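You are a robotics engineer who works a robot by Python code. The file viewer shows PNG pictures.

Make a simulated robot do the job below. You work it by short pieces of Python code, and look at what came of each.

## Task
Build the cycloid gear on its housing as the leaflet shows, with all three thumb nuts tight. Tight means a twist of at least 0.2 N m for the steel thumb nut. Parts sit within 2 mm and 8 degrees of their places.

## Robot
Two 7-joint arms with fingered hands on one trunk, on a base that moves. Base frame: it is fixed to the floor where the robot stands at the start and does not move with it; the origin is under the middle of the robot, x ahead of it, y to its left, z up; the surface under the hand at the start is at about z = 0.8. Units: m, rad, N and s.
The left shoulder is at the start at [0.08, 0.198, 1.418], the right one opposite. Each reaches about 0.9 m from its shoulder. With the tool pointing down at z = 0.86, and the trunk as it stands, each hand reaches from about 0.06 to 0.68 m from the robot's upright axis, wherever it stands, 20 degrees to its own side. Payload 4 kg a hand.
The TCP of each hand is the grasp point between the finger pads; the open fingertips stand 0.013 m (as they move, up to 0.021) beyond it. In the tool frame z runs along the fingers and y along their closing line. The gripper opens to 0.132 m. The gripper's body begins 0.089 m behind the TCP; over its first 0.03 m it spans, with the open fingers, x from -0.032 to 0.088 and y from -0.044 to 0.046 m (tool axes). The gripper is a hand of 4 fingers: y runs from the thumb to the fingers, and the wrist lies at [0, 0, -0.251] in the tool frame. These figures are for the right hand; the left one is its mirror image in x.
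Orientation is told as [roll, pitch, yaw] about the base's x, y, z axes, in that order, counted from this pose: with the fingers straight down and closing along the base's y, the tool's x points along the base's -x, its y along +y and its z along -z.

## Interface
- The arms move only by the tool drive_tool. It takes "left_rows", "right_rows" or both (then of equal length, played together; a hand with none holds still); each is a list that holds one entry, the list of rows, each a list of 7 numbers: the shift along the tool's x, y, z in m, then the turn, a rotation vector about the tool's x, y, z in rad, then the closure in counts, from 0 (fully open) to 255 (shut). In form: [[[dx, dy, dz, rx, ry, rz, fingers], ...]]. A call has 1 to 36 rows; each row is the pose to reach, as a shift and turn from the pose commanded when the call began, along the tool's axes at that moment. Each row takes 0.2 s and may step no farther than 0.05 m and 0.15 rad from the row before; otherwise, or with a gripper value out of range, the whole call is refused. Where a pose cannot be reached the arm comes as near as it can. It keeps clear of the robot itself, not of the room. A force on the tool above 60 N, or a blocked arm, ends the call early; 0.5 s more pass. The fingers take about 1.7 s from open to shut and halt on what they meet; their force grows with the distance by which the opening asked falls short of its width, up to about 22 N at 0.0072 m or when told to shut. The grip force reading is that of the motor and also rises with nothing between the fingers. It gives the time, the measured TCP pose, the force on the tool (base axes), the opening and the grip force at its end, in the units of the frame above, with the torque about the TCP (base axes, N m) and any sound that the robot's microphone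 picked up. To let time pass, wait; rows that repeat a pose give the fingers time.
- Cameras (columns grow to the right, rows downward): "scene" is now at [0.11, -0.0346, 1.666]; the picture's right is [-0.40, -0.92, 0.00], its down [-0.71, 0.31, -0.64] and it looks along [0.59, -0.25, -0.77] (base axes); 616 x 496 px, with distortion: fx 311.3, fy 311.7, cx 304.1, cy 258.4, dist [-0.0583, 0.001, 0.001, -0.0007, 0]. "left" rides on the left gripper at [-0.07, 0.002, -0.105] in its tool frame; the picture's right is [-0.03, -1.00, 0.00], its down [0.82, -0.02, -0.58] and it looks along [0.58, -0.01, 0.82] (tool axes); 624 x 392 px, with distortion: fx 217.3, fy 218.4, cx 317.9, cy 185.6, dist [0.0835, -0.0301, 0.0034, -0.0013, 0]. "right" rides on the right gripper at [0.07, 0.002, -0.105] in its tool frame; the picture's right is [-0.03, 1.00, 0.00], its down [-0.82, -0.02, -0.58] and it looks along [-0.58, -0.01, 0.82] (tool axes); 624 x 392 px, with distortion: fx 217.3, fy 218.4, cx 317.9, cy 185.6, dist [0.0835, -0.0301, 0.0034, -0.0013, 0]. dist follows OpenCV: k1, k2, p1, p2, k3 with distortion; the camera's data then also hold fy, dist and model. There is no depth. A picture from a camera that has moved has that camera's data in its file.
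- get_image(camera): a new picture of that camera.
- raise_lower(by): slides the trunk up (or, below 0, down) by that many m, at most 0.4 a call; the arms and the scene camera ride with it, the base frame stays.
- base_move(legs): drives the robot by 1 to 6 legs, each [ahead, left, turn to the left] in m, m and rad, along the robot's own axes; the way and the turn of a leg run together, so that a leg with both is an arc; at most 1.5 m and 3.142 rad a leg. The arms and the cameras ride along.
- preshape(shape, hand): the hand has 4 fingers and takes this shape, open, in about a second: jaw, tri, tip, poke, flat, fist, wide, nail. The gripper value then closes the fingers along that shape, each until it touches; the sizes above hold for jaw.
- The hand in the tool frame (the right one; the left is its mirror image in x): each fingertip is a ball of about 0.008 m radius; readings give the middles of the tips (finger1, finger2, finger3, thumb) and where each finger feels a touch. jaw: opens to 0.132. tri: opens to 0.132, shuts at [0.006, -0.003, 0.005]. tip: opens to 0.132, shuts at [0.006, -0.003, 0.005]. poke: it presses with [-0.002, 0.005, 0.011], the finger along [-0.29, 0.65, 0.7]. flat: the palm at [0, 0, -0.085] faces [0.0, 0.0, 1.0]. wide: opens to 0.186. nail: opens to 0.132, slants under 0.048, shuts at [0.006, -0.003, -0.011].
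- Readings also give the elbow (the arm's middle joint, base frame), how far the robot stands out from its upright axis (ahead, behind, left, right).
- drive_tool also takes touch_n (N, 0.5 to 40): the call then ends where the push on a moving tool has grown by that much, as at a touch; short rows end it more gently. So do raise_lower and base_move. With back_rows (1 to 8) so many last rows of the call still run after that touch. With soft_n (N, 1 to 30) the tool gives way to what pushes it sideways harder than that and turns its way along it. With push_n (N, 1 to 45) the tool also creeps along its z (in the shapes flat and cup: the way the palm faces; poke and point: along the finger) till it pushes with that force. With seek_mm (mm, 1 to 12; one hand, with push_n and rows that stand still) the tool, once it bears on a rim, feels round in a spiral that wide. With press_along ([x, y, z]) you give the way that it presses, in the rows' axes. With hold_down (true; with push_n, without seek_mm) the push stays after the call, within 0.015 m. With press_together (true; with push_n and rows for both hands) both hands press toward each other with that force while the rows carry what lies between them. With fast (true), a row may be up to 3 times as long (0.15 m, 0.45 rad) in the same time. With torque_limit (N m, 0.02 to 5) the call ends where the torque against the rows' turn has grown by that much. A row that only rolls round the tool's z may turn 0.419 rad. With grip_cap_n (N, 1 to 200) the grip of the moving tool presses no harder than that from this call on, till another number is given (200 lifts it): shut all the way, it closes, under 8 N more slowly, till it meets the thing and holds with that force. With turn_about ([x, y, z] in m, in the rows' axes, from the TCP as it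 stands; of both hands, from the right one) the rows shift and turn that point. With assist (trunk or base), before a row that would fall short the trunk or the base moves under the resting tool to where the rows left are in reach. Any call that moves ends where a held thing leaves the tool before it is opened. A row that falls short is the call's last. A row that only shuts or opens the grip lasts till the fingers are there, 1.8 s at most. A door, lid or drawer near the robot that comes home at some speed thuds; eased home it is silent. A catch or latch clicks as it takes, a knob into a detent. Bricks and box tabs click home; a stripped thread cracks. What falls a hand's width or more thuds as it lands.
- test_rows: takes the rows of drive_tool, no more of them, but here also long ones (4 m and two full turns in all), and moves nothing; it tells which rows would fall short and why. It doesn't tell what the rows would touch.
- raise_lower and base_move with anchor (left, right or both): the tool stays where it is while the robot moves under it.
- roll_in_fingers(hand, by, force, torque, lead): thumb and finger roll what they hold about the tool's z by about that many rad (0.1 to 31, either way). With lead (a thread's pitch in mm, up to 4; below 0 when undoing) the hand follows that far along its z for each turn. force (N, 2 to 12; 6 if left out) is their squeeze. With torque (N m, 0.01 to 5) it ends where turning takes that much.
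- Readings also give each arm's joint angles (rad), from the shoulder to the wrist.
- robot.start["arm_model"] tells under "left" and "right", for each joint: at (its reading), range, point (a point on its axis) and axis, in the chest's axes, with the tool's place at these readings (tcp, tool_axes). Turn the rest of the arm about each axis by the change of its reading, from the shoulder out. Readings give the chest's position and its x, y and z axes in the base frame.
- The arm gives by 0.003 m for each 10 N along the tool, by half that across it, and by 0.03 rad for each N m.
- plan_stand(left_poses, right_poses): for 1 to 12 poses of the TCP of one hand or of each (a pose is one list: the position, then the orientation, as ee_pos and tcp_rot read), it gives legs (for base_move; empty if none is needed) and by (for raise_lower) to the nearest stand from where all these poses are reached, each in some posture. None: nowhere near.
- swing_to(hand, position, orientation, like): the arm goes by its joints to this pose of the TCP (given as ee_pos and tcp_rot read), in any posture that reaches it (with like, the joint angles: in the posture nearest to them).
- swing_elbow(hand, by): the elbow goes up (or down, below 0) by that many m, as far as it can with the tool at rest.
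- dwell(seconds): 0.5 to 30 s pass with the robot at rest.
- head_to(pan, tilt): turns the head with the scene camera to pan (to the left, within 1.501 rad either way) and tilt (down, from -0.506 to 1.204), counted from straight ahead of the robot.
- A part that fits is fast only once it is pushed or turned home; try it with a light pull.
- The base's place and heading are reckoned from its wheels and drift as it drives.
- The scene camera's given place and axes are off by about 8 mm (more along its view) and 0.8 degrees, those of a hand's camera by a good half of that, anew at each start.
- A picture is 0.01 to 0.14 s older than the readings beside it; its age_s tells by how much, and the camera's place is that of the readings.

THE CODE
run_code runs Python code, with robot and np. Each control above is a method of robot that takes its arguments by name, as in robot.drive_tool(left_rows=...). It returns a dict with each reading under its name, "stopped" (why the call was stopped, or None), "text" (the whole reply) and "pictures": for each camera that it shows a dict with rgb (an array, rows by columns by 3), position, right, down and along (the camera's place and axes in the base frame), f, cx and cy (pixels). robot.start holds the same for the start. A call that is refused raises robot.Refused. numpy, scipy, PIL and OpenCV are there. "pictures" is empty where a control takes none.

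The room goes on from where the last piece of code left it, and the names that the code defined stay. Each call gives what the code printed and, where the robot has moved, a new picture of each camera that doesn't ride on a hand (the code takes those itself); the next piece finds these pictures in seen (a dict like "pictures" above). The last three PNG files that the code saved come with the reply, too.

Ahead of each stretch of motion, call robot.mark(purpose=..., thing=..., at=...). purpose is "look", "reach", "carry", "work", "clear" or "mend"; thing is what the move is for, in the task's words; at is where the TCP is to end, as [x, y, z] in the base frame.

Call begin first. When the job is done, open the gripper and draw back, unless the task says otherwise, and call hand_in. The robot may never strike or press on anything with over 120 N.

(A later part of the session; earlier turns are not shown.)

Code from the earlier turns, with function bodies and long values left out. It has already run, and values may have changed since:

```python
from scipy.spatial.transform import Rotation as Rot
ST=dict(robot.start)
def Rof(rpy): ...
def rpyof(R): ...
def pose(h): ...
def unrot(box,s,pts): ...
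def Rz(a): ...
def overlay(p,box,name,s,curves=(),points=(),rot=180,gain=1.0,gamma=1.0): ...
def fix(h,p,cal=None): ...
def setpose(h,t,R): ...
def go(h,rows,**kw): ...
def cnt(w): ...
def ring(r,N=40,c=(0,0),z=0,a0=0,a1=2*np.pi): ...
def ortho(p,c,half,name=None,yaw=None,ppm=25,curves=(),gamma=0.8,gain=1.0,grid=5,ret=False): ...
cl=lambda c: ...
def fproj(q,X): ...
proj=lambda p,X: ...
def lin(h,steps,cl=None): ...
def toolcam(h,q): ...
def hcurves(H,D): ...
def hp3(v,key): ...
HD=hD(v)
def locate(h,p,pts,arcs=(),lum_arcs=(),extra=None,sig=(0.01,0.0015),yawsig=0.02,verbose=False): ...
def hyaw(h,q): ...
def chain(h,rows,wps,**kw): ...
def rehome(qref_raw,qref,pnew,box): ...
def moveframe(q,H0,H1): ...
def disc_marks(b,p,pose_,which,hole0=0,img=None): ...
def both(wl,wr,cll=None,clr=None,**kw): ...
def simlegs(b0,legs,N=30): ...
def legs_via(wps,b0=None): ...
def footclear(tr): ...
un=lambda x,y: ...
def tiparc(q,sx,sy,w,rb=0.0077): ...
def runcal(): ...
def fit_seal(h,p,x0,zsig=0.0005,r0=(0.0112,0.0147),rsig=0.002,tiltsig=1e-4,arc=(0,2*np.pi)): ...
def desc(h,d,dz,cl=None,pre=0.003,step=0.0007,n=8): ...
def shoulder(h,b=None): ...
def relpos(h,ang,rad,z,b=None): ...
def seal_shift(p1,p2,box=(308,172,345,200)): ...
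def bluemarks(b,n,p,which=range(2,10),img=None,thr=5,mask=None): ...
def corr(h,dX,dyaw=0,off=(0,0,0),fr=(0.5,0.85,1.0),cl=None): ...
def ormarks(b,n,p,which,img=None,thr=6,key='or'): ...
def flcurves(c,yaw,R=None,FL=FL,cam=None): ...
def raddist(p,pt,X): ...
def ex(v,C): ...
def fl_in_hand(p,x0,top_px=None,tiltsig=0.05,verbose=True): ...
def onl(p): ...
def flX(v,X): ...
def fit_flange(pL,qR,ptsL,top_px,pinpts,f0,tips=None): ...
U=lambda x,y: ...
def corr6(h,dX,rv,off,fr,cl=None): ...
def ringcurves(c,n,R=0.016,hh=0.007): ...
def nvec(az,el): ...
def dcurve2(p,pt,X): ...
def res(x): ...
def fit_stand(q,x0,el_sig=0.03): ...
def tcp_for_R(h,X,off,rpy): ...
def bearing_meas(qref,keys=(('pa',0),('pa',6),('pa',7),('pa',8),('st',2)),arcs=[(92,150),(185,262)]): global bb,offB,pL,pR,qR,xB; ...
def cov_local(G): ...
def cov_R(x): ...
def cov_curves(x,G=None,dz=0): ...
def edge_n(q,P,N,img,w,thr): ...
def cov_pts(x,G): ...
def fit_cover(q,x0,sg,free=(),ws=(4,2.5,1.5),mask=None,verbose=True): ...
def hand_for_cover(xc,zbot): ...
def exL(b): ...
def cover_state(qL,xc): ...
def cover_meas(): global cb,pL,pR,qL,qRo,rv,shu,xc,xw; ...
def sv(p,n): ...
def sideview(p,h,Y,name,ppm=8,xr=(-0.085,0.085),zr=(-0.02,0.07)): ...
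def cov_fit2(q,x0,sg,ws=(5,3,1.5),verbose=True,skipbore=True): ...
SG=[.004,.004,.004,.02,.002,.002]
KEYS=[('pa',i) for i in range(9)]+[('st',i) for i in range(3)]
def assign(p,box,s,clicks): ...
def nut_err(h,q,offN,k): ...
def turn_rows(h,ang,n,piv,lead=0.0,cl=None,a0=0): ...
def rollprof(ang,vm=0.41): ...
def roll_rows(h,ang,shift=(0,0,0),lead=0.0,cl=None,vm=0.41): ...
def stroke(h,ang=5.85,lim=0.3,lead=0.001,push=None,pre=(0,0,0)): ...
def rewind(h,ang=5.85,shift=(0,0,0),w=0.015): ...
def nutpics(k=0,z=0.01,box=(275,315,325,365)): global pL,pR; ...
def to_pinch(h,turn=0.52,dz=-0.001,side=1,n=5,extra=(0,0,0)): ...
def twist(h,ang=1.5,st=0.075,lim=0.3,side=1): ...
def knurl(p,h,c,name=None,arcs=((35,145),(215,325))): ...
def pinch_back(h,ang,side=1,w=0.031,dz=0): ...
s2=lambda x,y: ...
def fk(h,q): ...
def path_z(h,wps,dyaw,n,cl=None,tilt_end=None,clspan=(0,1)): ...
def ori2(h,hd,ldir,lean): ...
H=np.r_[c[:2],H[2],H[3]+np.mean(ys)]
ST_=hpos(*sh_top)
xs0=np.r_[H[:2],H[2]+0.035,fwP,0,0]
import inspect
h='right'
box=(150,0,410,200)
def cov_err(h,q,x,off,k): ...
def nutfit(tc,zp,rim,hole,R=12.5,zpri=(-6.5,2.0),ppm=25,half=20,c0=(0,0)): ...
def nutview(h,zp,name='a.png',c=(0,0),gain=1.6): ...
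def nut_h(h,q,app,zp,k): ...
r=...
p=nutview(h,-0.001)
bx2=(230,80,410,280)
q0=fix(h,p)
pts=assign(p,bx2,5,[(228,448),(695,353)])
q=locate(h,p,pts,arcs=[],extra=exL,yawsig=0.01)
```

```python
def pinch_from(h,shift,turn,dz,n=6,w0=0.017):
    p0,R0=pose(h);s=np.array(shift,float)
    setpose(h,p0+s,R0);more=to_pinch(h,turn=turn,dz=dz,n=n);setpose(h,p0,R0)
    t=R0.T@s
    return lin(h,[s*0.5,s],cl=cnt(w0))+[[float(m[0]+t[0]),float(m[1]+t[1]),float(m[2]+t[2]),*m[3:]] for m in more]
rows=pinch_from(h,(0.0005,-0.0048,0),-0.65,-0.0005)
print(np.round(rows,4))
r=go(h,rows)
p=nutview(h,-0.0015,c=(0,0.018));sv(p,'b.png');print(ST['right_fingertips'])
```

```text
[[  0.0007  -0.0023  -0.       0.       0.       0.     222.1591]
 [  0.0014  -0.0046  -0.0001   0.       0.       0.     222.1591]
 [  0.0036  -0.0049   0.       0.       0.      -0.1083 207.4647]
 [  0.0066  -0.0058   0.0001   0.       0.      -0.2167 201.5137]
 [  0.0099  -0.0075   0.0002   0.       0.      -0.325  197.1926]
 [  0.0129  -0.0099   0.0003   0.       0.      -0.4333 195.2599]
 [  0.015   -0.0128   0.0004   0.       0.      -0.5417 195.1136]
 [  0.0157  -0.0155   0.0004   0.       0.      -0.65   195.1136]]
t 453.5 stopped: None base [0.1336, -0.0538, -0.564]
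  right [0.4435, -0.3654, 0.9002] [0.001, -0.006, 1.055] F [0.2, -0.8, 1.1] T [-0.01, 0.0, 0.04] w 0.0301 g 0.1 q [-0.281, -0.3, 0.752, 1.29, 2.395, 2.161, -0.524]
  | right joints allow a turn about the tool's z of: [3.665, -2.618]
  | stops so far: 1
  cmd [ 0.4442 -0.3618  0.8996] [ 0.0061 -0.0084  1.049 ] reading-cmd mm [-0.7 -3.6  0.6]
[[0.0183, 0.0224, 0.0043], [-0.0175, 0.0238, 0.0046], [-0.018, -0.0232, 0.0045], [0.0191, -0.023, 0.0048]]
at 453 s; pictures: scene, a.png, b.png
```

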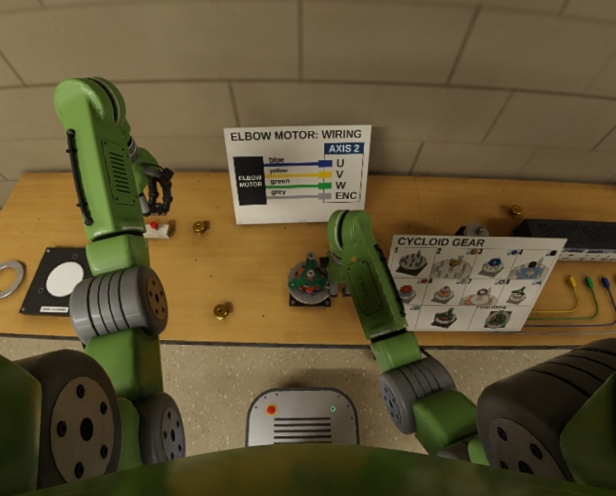

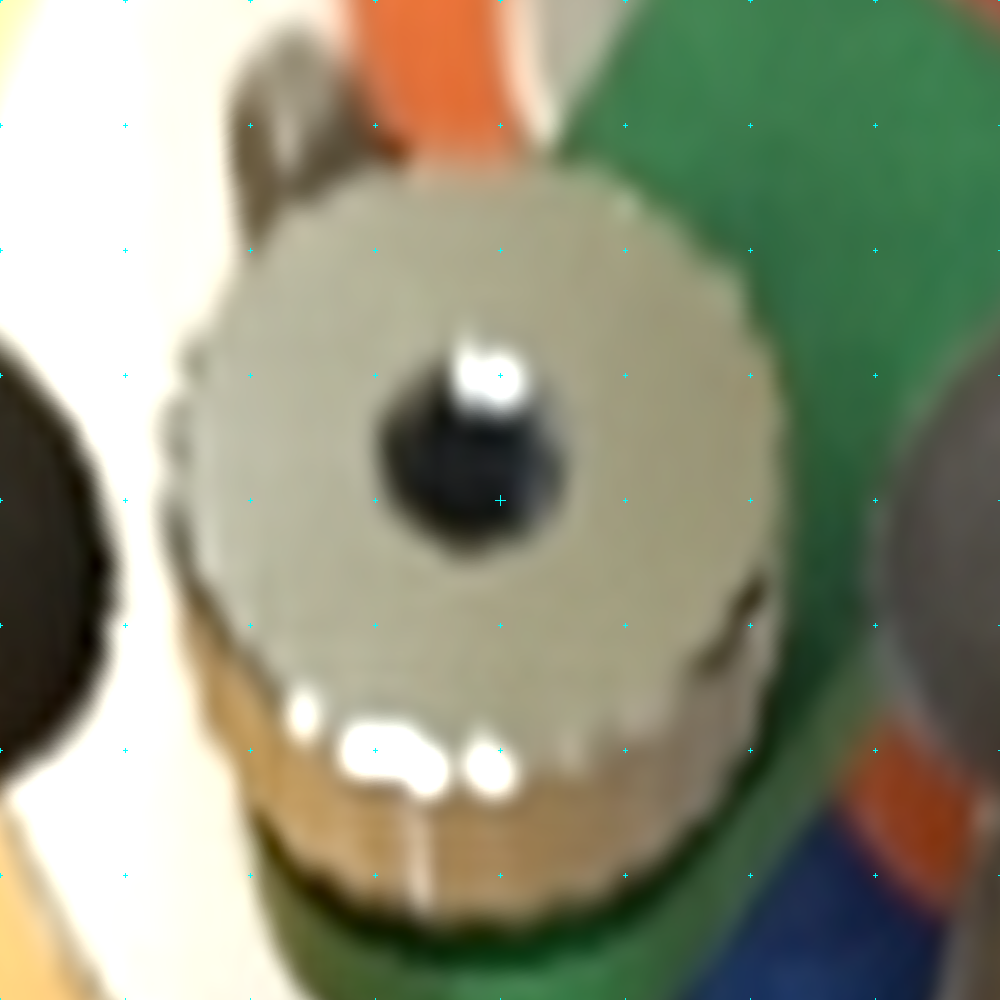

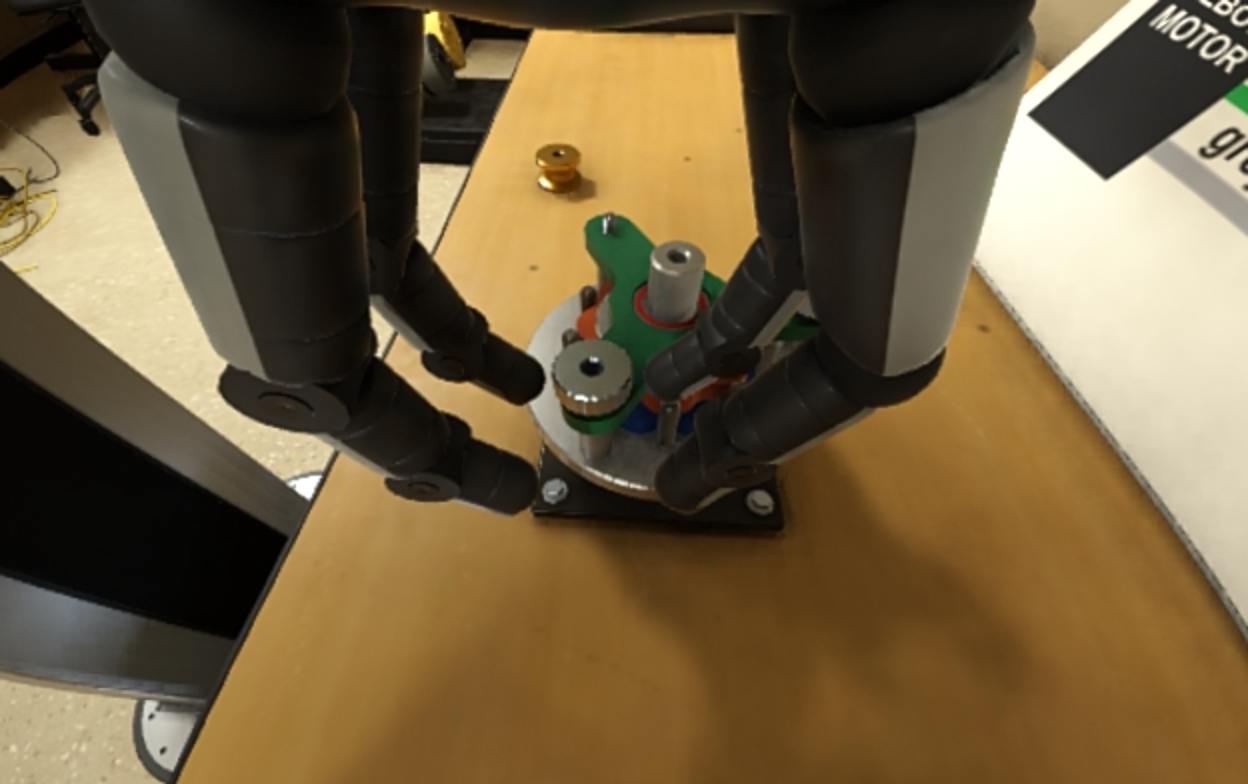

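```python
bx2=(220,110,380,300)
q0=fix(h,p)
overlay(p,bx2,'a.png',6,gamma=0.7)
overlay(q0,bx2,'b.png',6,curves=cov_curves(xs0)+hcurves(H,HD)[-2:],points=[hp3({'H':H},k) for k in KEYS]+[ST_],gamma=0.7)
```

```text
at 453 s; pictures: a.png, b.png
```

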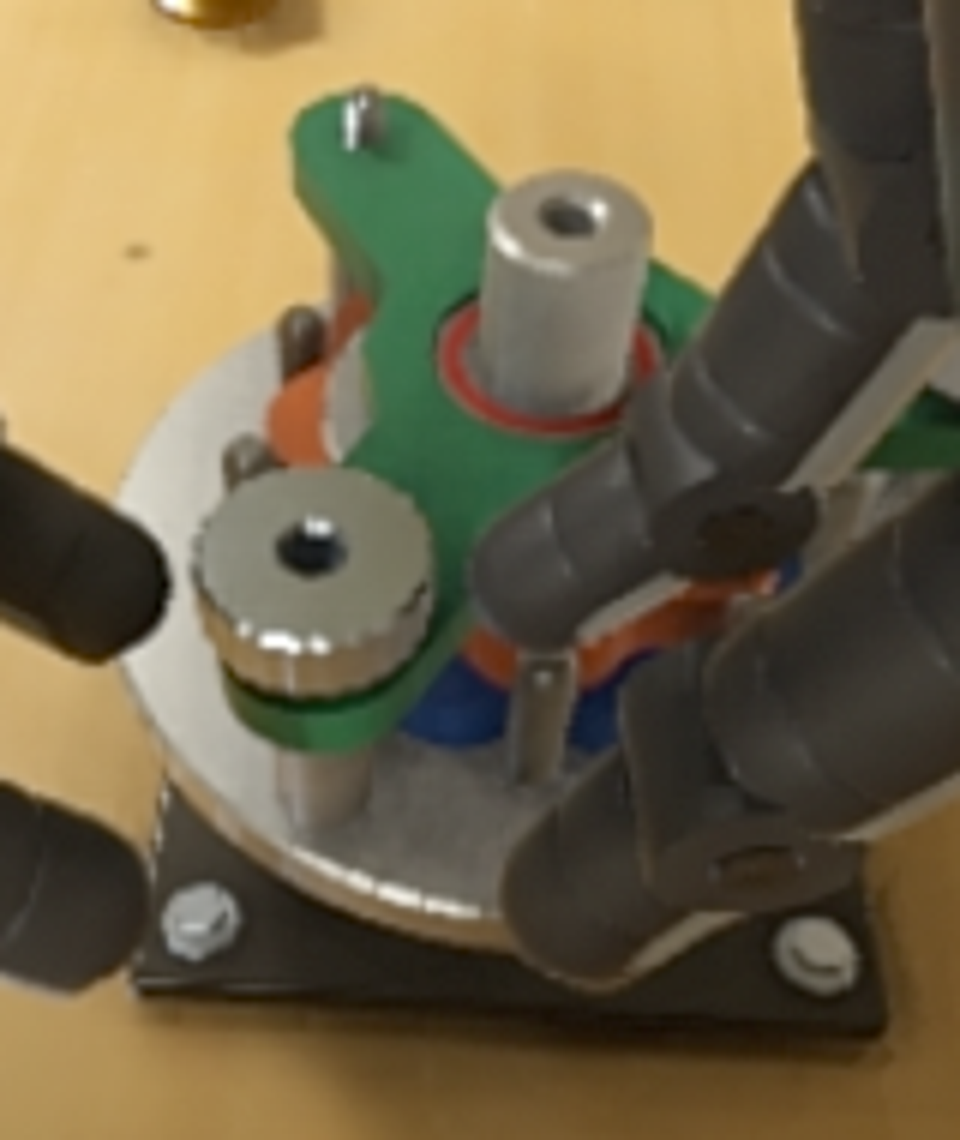

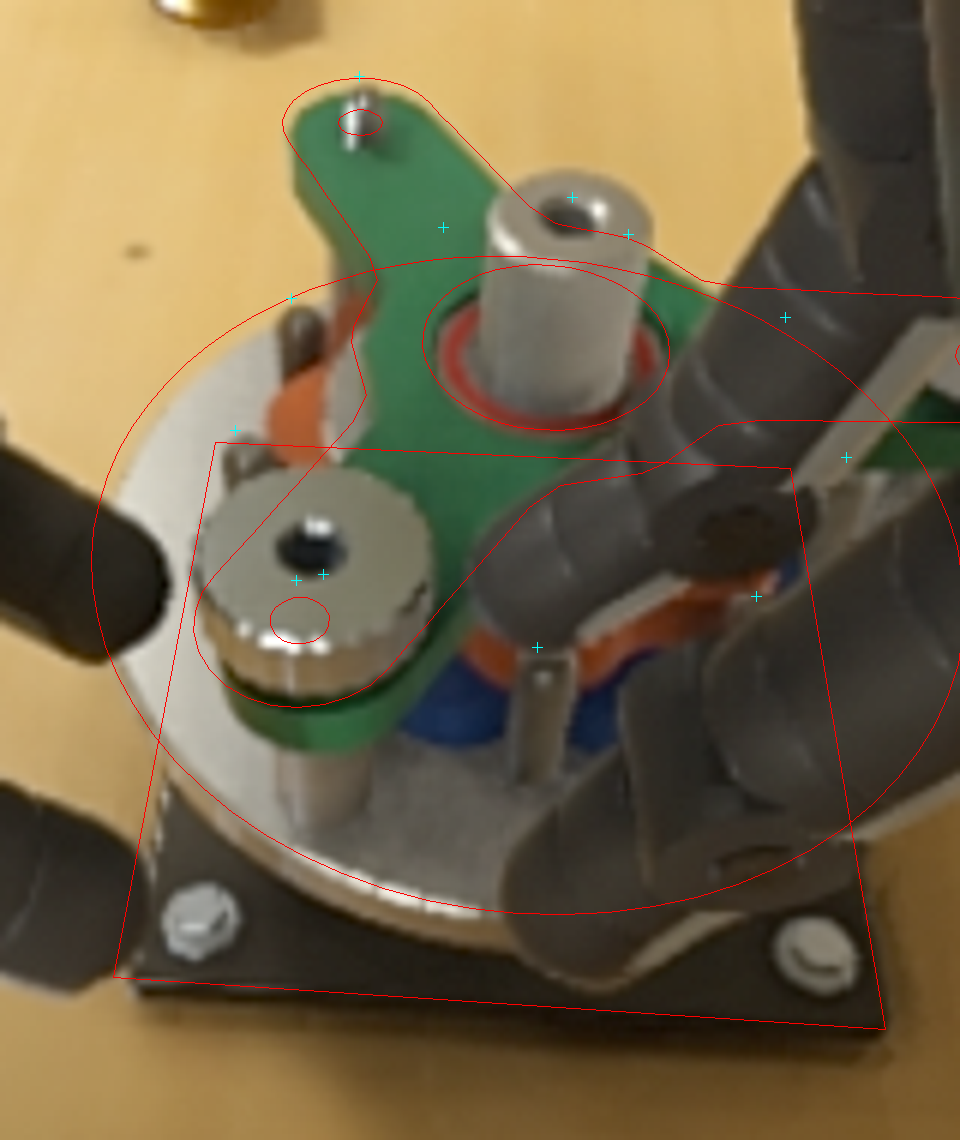

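```python
pts=assign(p,bx2,6,[(299,320),(247,452),(545,668),(366,95)])
for cxy in [(135,988),(885,1028)]:
    u=np.array(unrot(bx2,6,{0:cxy})[0]);k=min([('bc',i) for i in range(4)],key=lambda k:np.linalg.norm(proj(q0,hp3({'H':H},k))[0]-u));pts[k]=u
shu=unrot(bx2,6,{0:(571,216)})[0]
q=locate(h,p,pts,arcs=[],extra=exL,yawsig=0.01)
nut_h(h,q,(-1.0,19.6),-0.0015,2)
x=cov_fit2(q,xs0,SG);cov_err(h,q,x,np.zeros(3),2)
S2=hp3({'H':H},('st',2))
overlay(q,bx2,'b.png',6,curves=cov_curves(x)+[(c,(255,255,0)) for c in cov_curves(x,dz=-0.008)[:1]]+[(cl(ring(0.0127,48))+S2+[0,0,z],(0,255,255)) for z in(0.0067,-0.0023)],points=[hp3({'H':H},k) for k in KEYS]+[ST_],gamma=0.7)
```

```text
('pa', 6) 4.4; ('pa', 7) 4.2; ('pa', 0) 4.8; ('st', 1) 4.5; 
  located: d mm [-1.7  0.6  4.2 -0.3  0.8 -9.7] sd [0.36 0.44 0.51 1.45 1.47 3.91] pt res [ 0.1  0.2  0.4  0.4 -0.5  1.5  0.5 -1.7  1.7  0.2 -0.4 -1.  -0.8 -1. ]
nut top above stud top mm 8.61 miss [ 0.3  -0.16] stud in hand [ -1.38  20.84 -11.54] TCP [ 0.442  -0.3633  0.9036]
  cover [ 502.48 -319.94  886.27] yaw,tilts deg [205.17  -0.    -0.01] sd [0.58 0.74 0.59] [0.28 0.11 0.11] med 0.29 28 17
by the cover: housing mm [21.67  3.09 10.36]  hand mm [  1.25 -21.83  10.39]
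at 453 s; pictures: b.png
```

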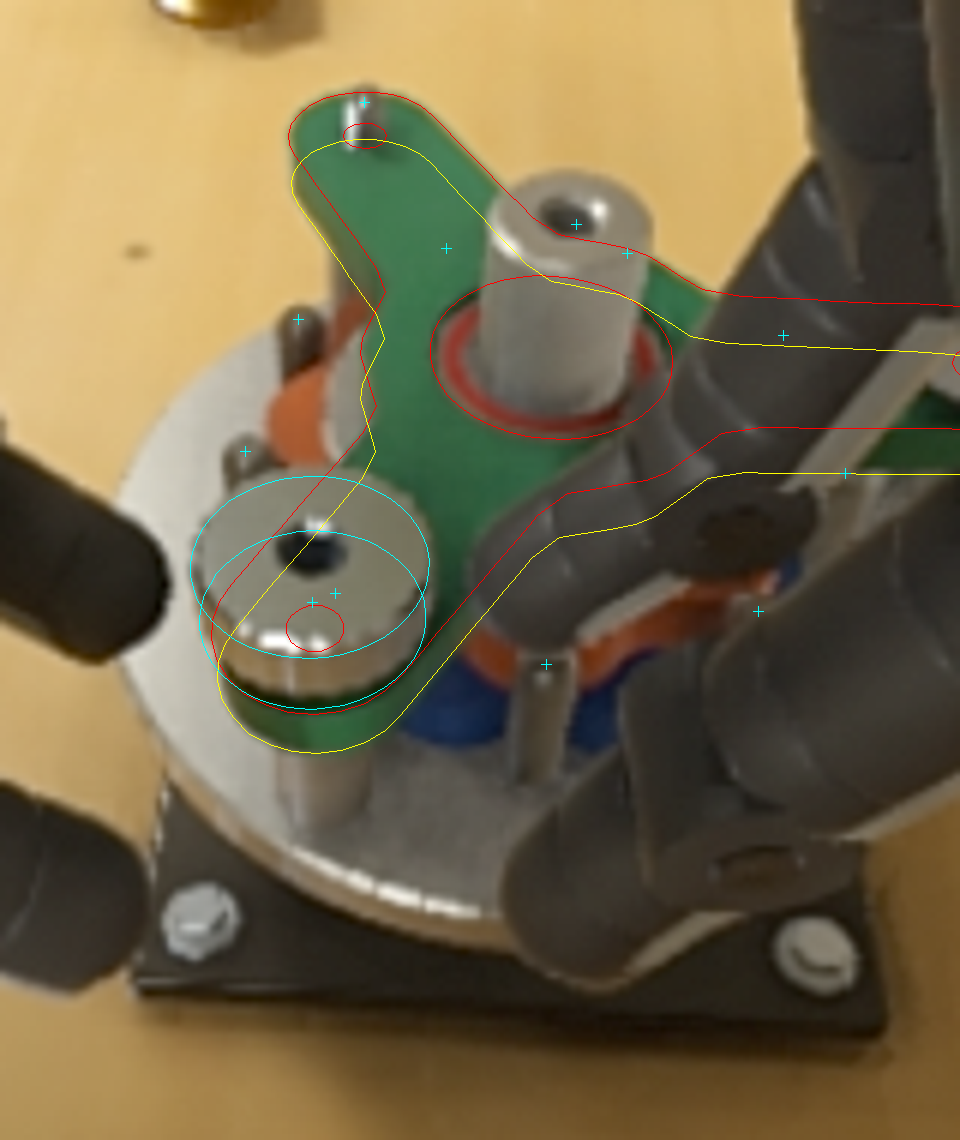

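```python
d=np.array([0.0005,0.0020,-0.0018])
r=go(h,lin(h,[d*0.6,d])+lin(h,[d]*4,cl=255));print(ST['right_fingertips'])
p=nutview(h,-0.0015,c=(0,0.018))
```

```text
t 456.0 stopped: None base [0.1336, -0.0538, -0.564]
  right [0.4441, -0.3621, 0.8988] [-0.005, -0.004, 1.05] F [0.0, -2.5, -1.4] T [-0.11, -0.05, -0.08] w 0.0044 g 22.2 q [-0.29, -0.302, 0.745, 1.295, 2.396, 2.149, -0.504]
  | right_touch: [-, [-0.0187, 0.0133, 0.0042], [-0.0214, -0.0157, 0.0101], -]
  | right joints allow a turn about the tool's z of: [3.491, -2.618]
  | stops so far: 1
  cmd [ 0.4447 -0.3598  0.8978] [ 0.0061 -0.0084  1.049 ] reading-cmd mm [-0.6 -2.3  1. ]
[[0.0184, 0.0062, 0.0036], [-0.0175, 0.0177, 0.0044], [-0.0183, -0.0185, 0.0053], [0.019, -0.0031, 0.004]]
at 456 s; pictures: scene, a.png
```

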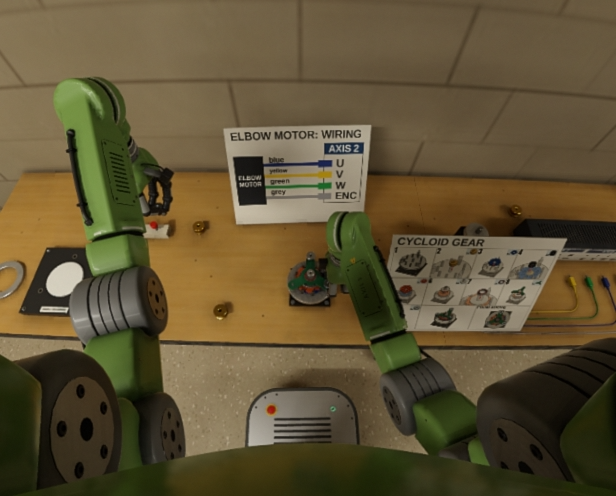

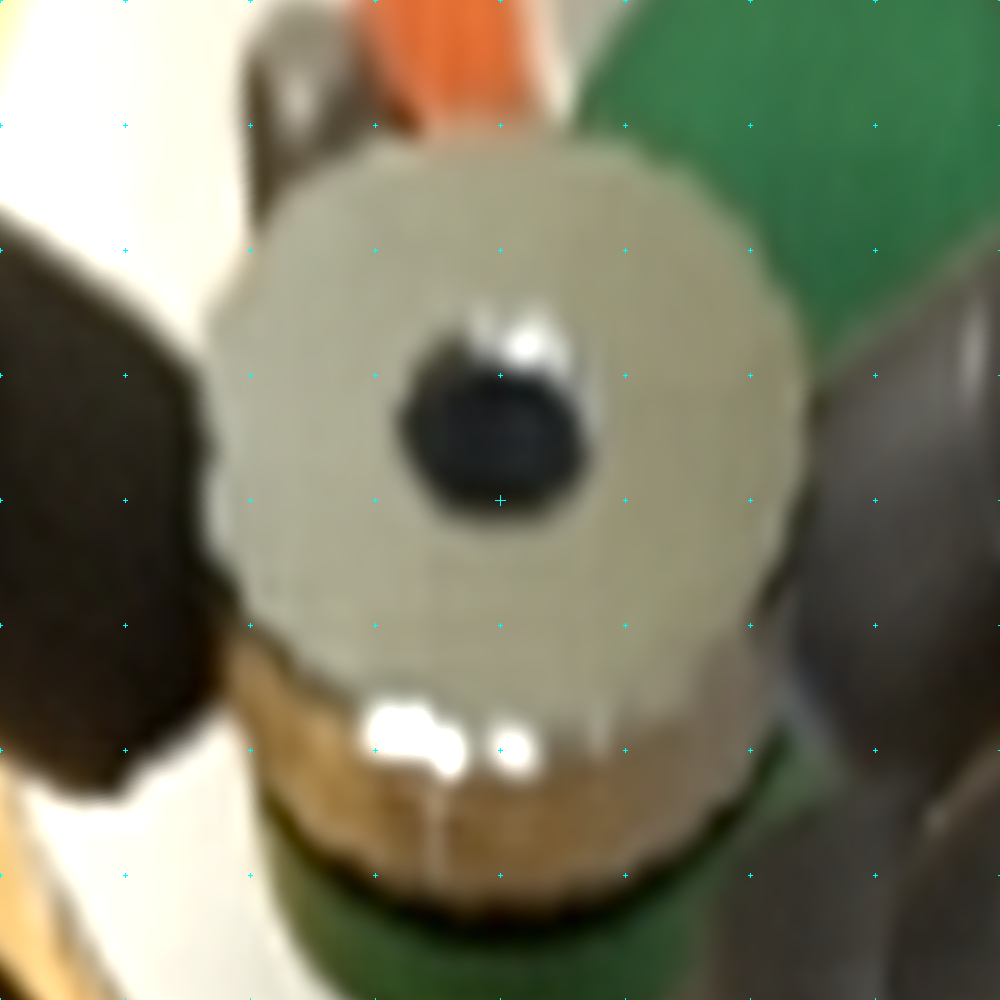

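```python
r=twist(h,ang=1.5,st=0.075,lim=0.3)
p2=nutview(h,-0.0015,c=(0,0.018));sv(p2,'b.png')
```

```text
t 460.3 stopped: None base [0.1336, -0.0538, -0.564]
  right [0.4359, -0.3386, 0.8991] [0.006, 0.009, -0.44] F [-1.2, 0.8, -1.9] T [0.03, 0.06, 0.04] w 0.0044 g 21.8 q [-0.346, -0.251, 0.572, 1.463, 2.347, 2.238, 0.99]
  | right_touch: [-, [-0.0181, 0.013, 0.0042], [-0.0185, -0.0118, 0.0046], -]
  | right joints allow a turn about the tool's z of: [2.094, -4.189]
  | stops so far: 1
  turned 1.489 torque about the nut 0.036 [[0.0184, 0.0062, 0.0036], [-0.0175, 0.0177, 0.0044], [-0.0176, -0.0159, 0.0052], [0.019, -0.0031, 0.004]]
at 460 s; pictures: scene, a.png, b.png
```

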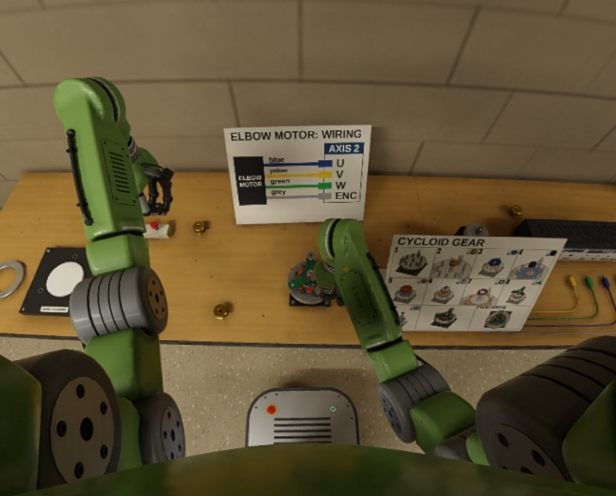

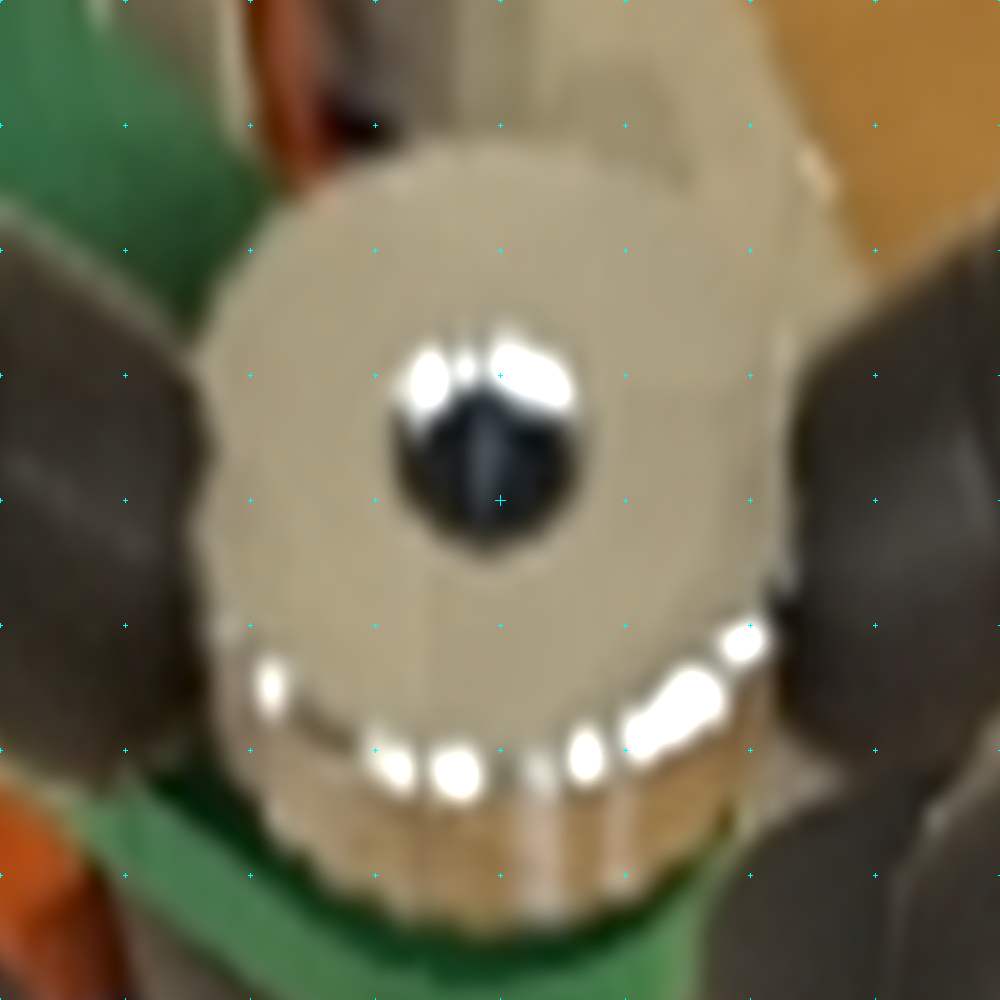

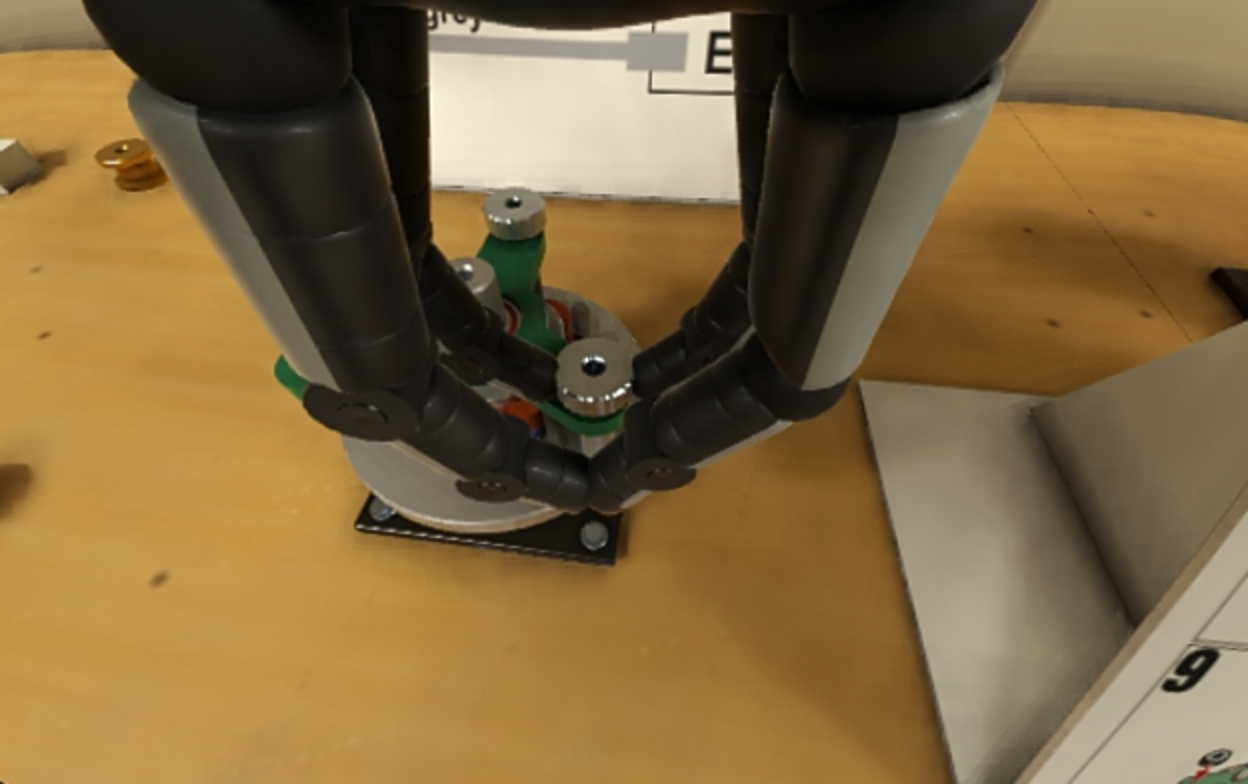

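```python
pc=np.array([0.4447,-0.3598,0.8978]);Rc=Rof([0.0061,-0.0084,1.049]);a_=np.array([-0.018,0,0])
Rn=Rc@Rz(1.5);pn=pc+Rc@a_-Rn@a_;print(pn,rpyof(Rn),pose(h)[0]);setpose(h,pn,Rn)
def from_pinch(h,C,turn,n=5,w1=0.016):
    """from the far pair on the nut to centred over it at C, turning counter-clockwise by turn and standing upright"""
    p0,R0=pose(h);sx=1 if h=='left' else -1;a=np.array([sx*0.018,0,0]);C0=p0+R0@a
    Rt=Rof([0,0,ST[h+'_tcp_rot'][2]+turn]);rv=Rot.from_matrix(R0.T@Rt).as_rotvec();rows=[[0.,0.,-0.001,0.,0.,0.,cnt(0.031)]]
    for i in range(1,n+1):
        f=i/n;R=R0@Rot.from_rotvec(rv*f).as_matrix();s=0.018*(1-(f*f*(3-2*f)*0.5+0.5*f));g=min(1,0.4+f);t=C0+(np.array(C)-C0)*g-R@np.array([sx*s,0,0])
        s2=min(0.018,s+0.006);w=max(w1,2*(np.sqrt(0.0235**2-(0.018-s2)**2)-0.008))
        rows.append([*map(float,R0.T@(t-p0)),*map(float,rv*f),cnt(w)])
    return rows,rv
C2=np.array([0.4530,-0.3461,0.9014])
rows,rv=from_pinch(h,C2,0.68)
l=rows[-1];Rl=Rot.from_rotvec(l[3:6])
for a in rollprof(3.3):
    rows.append([*l[:3],*map(float,(Rl*Rot.from_rotvec([0,0,-a])).as_rotvec()),cnt(0.015)])
print(np.round(rows,4));print(robot.test_rows(right_rows=[rows])['text'])
```

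```text
[ 0.4375 -0.3364  0.8981] [ 0.0088  0.0055 -0.451 ] [ 0.4359 -0.3386  0.8991]
[[  0.       0.      -0.001    0.       0.       0.     195.1136]
 [ -0.003   -0.0033  -0.0021   0.0021  -0.0005  -0.136  195.1136]
 [ -0.0073  -0.0046  -0.0028   0.0041  -0.0009  -0.272  195.1621]
 [ -0.012   -0.0047  -0.0035   0.0062  -0.0014  -0.408  197.3925]
 [ -0.0159  -0.0034  -0.0035   0.0083  -0.0018  -0.544  202.4663]
 [ -0.0182  -0.002   -0.0035   0.0103  -0.0023  -0.68   207.8436]
 [ -0.0182  -0.002   -0.0035   0.0107  -0.0012  -0.8817 226.0227]
 [ -0.0182  -0.002   -0.0035   0.0111   0.0007  -1.2483 226.0227]
 [ -0.0182  -0.002   -0.0035   0.0112   0.0029  -1.615  226.0227]
 [ -0.0182  -0.002   -0.0035   0.0112   0.0052  -1.9817 226.0227]
 [ -0.0182  -0.002   -0.0035   0.0108   0.0076  -2.3483 226.0227]
 [ -0.0182  -0.002   -0.0035   0.01     0.0103  -2.715  226.0227]
 [ -0.0182  -0.002   -0.0035   0.0089   0.0133  -3.0817 226.0227]
 [ -0.0182  -0.002   -0.0035  -0.0059  -0.0137   2.8348 226.0227]
 [ -0.0182  -0.002   -0.0035  -0.003   -0.0132   2.4681 226.0227]
 [ -0.0182  -0.002   -0.0035  -0.0018  -0.013    2.3031 226.0227]]
right hand would fall short: row 14, 15, 16 (row 14: joint 7 at its end (1 is at the shoulder); short by 0.001 m and 0.716 rad; another posture of the arm reaches the last pose; with assist the robot looks for a place from which the rows are in reach)
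right fingertips at the last pose, as now bent (base frame): [[0.472, -0.347, 0.899], [0.443, -0.371, 0.899], [0.43, -0.339, 0.898], [0.469, -0.338, 0.899]]
at 460 s; pictures: scene
```

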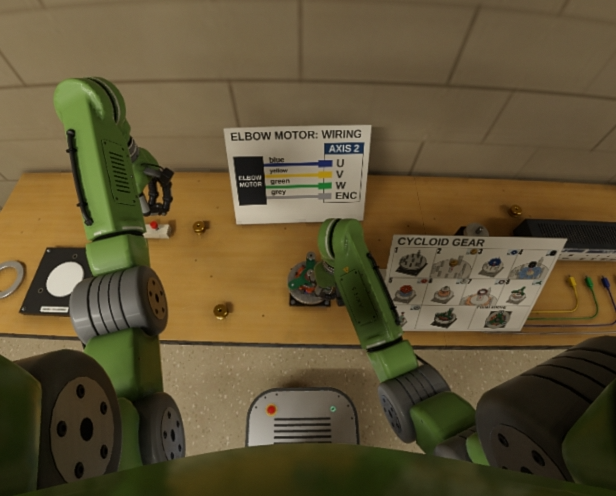

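```python
def unwrap_rows(rows):
    prev=np.zeros(3)
    for r_ in rows:
        v=np.array(r_[3:6]);n=np.linalg.norm(v)
        if n>1e-6:
            v=min([v*(1+k*2*np.pi/n) for k in(-1,0,1)],key=lambda w:np.linalg.norm(w-prev))
        r_[3:6]=map(float,v);prev=v
    return rows
rows=unwrap_rows(rows)
t=robot.test_rows(right_rows=[rows])['text'];print(t)
if t.startswith('every row'):
    r=go(h,rows)
    p=nutview(h,-0.001);overlay(p,box,'b.png',5,gamma=0.7)
```

```text
every row is in reach
right fingertips at the last pose, as now bent (base frame): [[0.472, -0.347, 0.899], [0.443, -0.371, 0.899], [0.43, -0.339, 0.898], [0.469, -0.338, 0.899]]
t 463.9 stopped: None base [0.1336, -0.0538, -0.564]
  right [0.4516, -0.3478, 0.9032] [0.004, 0.001, -2.75] F [0.3, -1.1, -0.3] T [-0.01, -0.01, 0.01] w 0.0151 g 0.0 q [-0.337, -0.403, 1.009, 1.066, 2.449, 2.053, -2.885]
  | right joints allow a turn about the tool's z of: [5.934, -0.175]
  | stops so far: 1
  cmd [ 0.453  -0.3461  0.9014] [ 0.      0.     -2.7541] reading-cmd mm [-1.4 -1.7  1.8]
Traceback (most recent call last):
  File "code255", line 6, in nutview
    ortho(tc,[c[0],c[1],zp],0.02,name,yaw=0,gamma=0.8,gain=gain);return p
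    ~~~~~^^^^^^^^^^^^^^^^^^^^^^^^^^^^^^^^^^^^^^^^^^^^^^^^^^^^^^^
  File "code21", line 17, in ortho
    q=proj(p,np.c_[X.ravel(),Y.ravel(),0*X.ravel()]@A.T+c).reshape(m,m,2)
      ~~~~^^^^^^^^^^^^^^^^^^^^^^^^^^^^^^^^^^^^^^^^^^^^^^^^
  File "code28", line 6, in <lambda>
    proj=lambda p,X:fproj(p,np.array(X,float))
                    ~~~~~^^^^^^^^^^^^^^^^^^^^^
  File "code28", line 3, in fproj
    Xc=(np.atleast_2d(X)-q['position'])@Rc(q);x=Xc[:,0]/Xc[:,2];y=Xc[:,1]/Xc[:,2];r2=np.minimum(x*x+y*y,3.5)
                                        ~~^^^
TypeError: 'numpy.ndarray' object is not callable
at 464 s; pictures: scene
```

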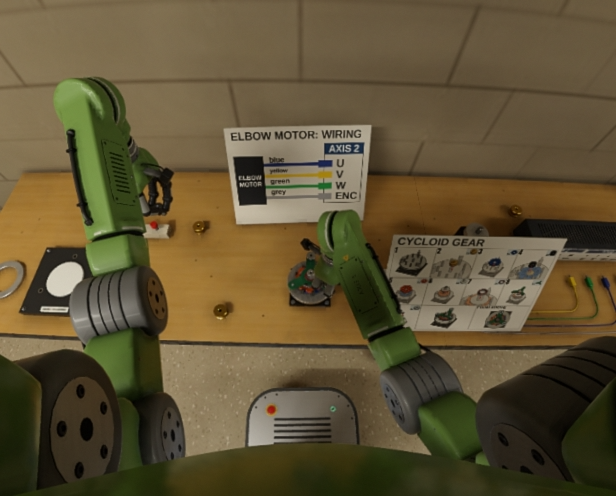

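```python
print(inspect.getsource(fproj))
def Rc(q): return np.c_[q['right'],q['down'],q['along']]
import types,re
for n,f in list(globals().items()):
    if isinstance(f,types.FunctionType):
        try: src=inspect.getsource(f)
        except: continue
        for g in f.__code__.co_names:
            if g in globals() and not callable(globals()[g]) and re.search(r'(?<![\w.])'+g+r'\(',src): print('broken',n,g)
p=nutview(h,-0.001);overlay(p,box,'b.png',5,gamma=0.7)
```

```text
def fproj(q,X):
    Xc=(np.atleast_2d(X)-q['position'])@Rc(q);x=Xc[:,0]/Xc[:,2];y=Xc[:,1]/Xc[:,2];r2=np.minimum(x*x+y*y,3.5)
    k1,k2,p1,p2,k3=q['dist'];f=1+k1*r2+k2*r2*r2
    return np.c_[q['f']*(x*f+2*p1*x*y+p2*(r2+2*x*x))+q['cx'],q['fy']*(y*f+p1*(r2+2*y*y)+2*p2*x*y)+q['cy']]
at 464 s; pictures: a.png, b.png
```

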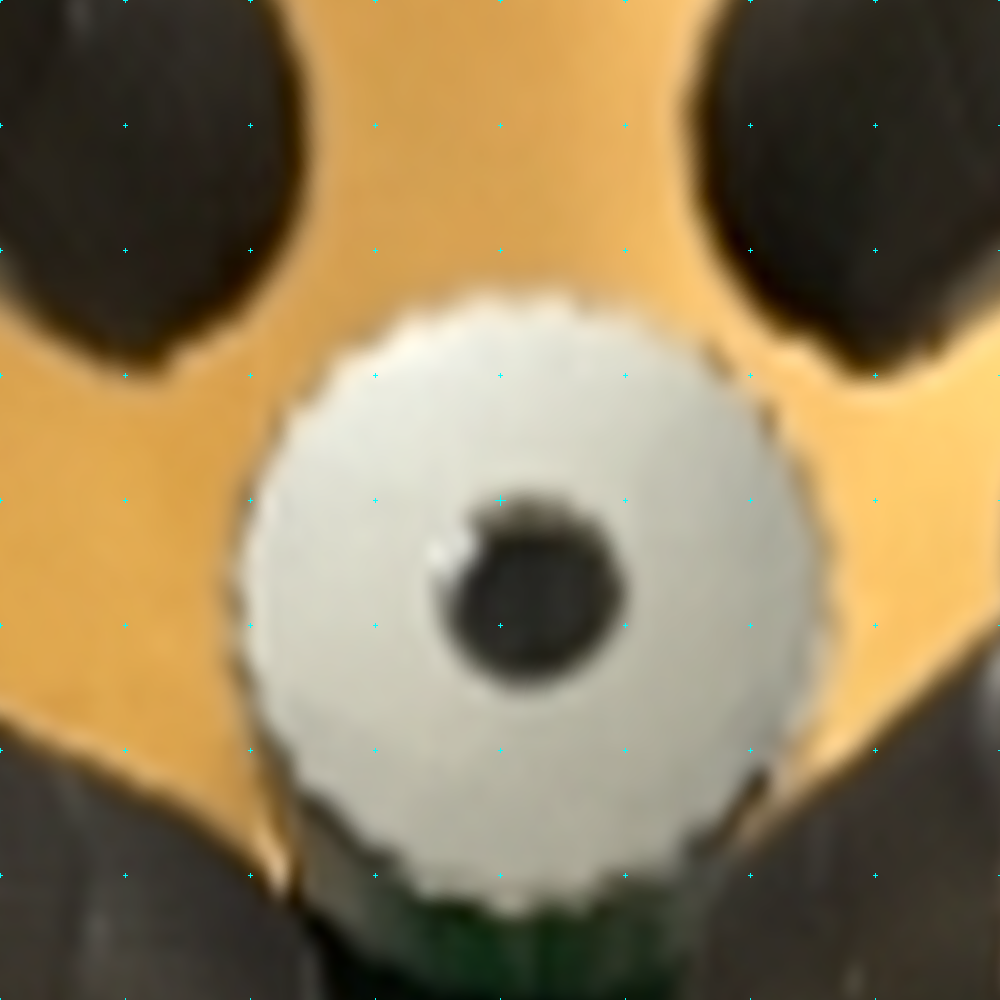

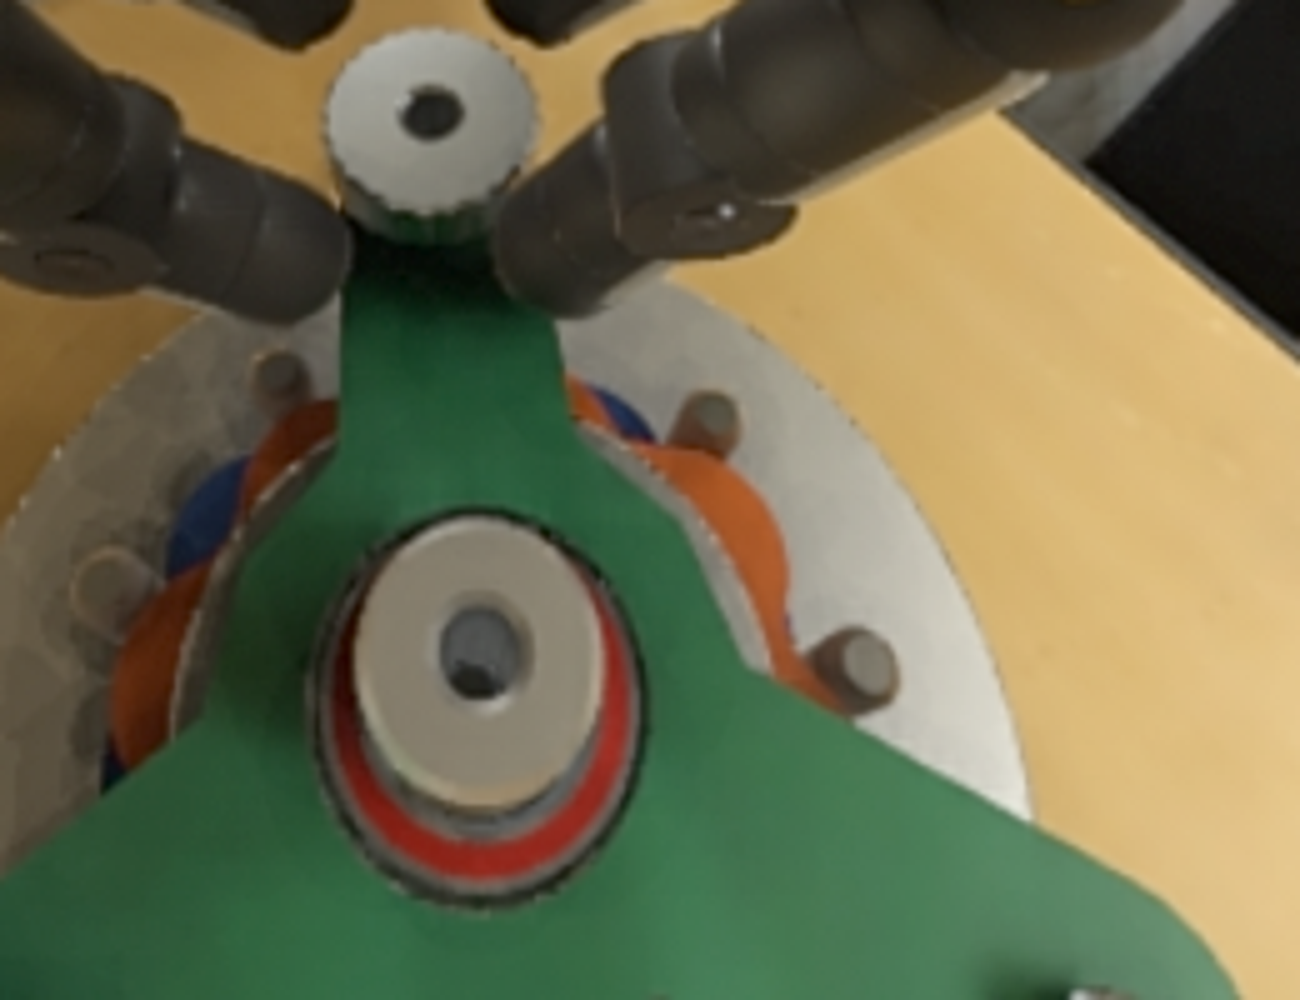

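```python
pts=assign(p,box,5,[(716,414),(869,663),(279,373),(103,588)])
shu=unrot(box,5,{0:(486,650)})[0]
q=locate(h,p,pts,arcs=[],extra=exL,yawsig=0.02)
x=cov_fit2(q,xs0,SG);cov_err(h,q,x,np.zeros(3),2)
nut_h(h,q,(1.3,-3.9),-0.001,2)
```

```text
('pa', 7) 9.8; ('pa', 6) 11.0; ('pa', 0) 9.0; ('pa', 1) 10.4; 
  located: d mm [  0.3   1.4   2.6   0.6   0.3 -14.5] sd [0.15 0.14 0.39 1.48 1.49 2.78] pt res [-0.3  0.6 -0.6 -0.2  0.9 -0.7 -1.2  0.4  1.1 -0.1]
  cover [ 502.21 -320.49  886.05] yaw,tilts deg [204.83  -0.     0.  ] sd [0.15 0.09 0.46] [0.1  0.11 0.11] med 0.18 27 0
by the cover: housing mm [ 1.86  0.54 12.36]  hand mm [-1.52  1.25 12.35]
nut top above stud top mm 7.66 miss [-0.08  0.19] stud in hand [  1.09  -0.86 -13.28] TCP [ 0.4508 -0.3458  0.9054]
at 464 s; pictures: none, as the robot has not moved
```

```python
rows=lin(h,[(0,0.0003,-0.0012)],cl=cnt(0.012))+lin(h,[(0,0.0003,-0.0009)]*2,cl=255)+roll_rows(h,5.85,(0,0.0003,-0.0009),lead=0,cl=255)
r=go(h,rows,torque_limit=0.11);print(ST['right_fingertips'])
p=nutview(h,-0.001);sv(p,'b.png')
```

```text
t 468.4 stopped: None base [0.1336, -0.0538, -0.564]
  right [0.455, -0.3463, 0.9012] [-0.002, 0.003, -2.319] F [1.2, 3.2, 0.0] T [0.02, -0.01, 0.07] w 0.0001 g 21.2 q [-0.337, -0.077, 0.323, 1.583, 2.297, 2.307, 2.812]
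  | right joints allow a turn about the tool's z of: [0.175, -5.934]
  | stops so far: 1
  cmd [ 0.453  -0.3458  0.9005] [ 0.     0.    -2.321] reading-cmd mm [ 2.  -0.5  0.7]
[[0.0183, 0.0008, 0.0031], [-0.0182, 0.004, 0.0041], [-0.0184, -0.0027, 0.0022], [0.0191, -0.0054, 0.0041]]
at 468 s; pictures: scene, a.png, b.png
```

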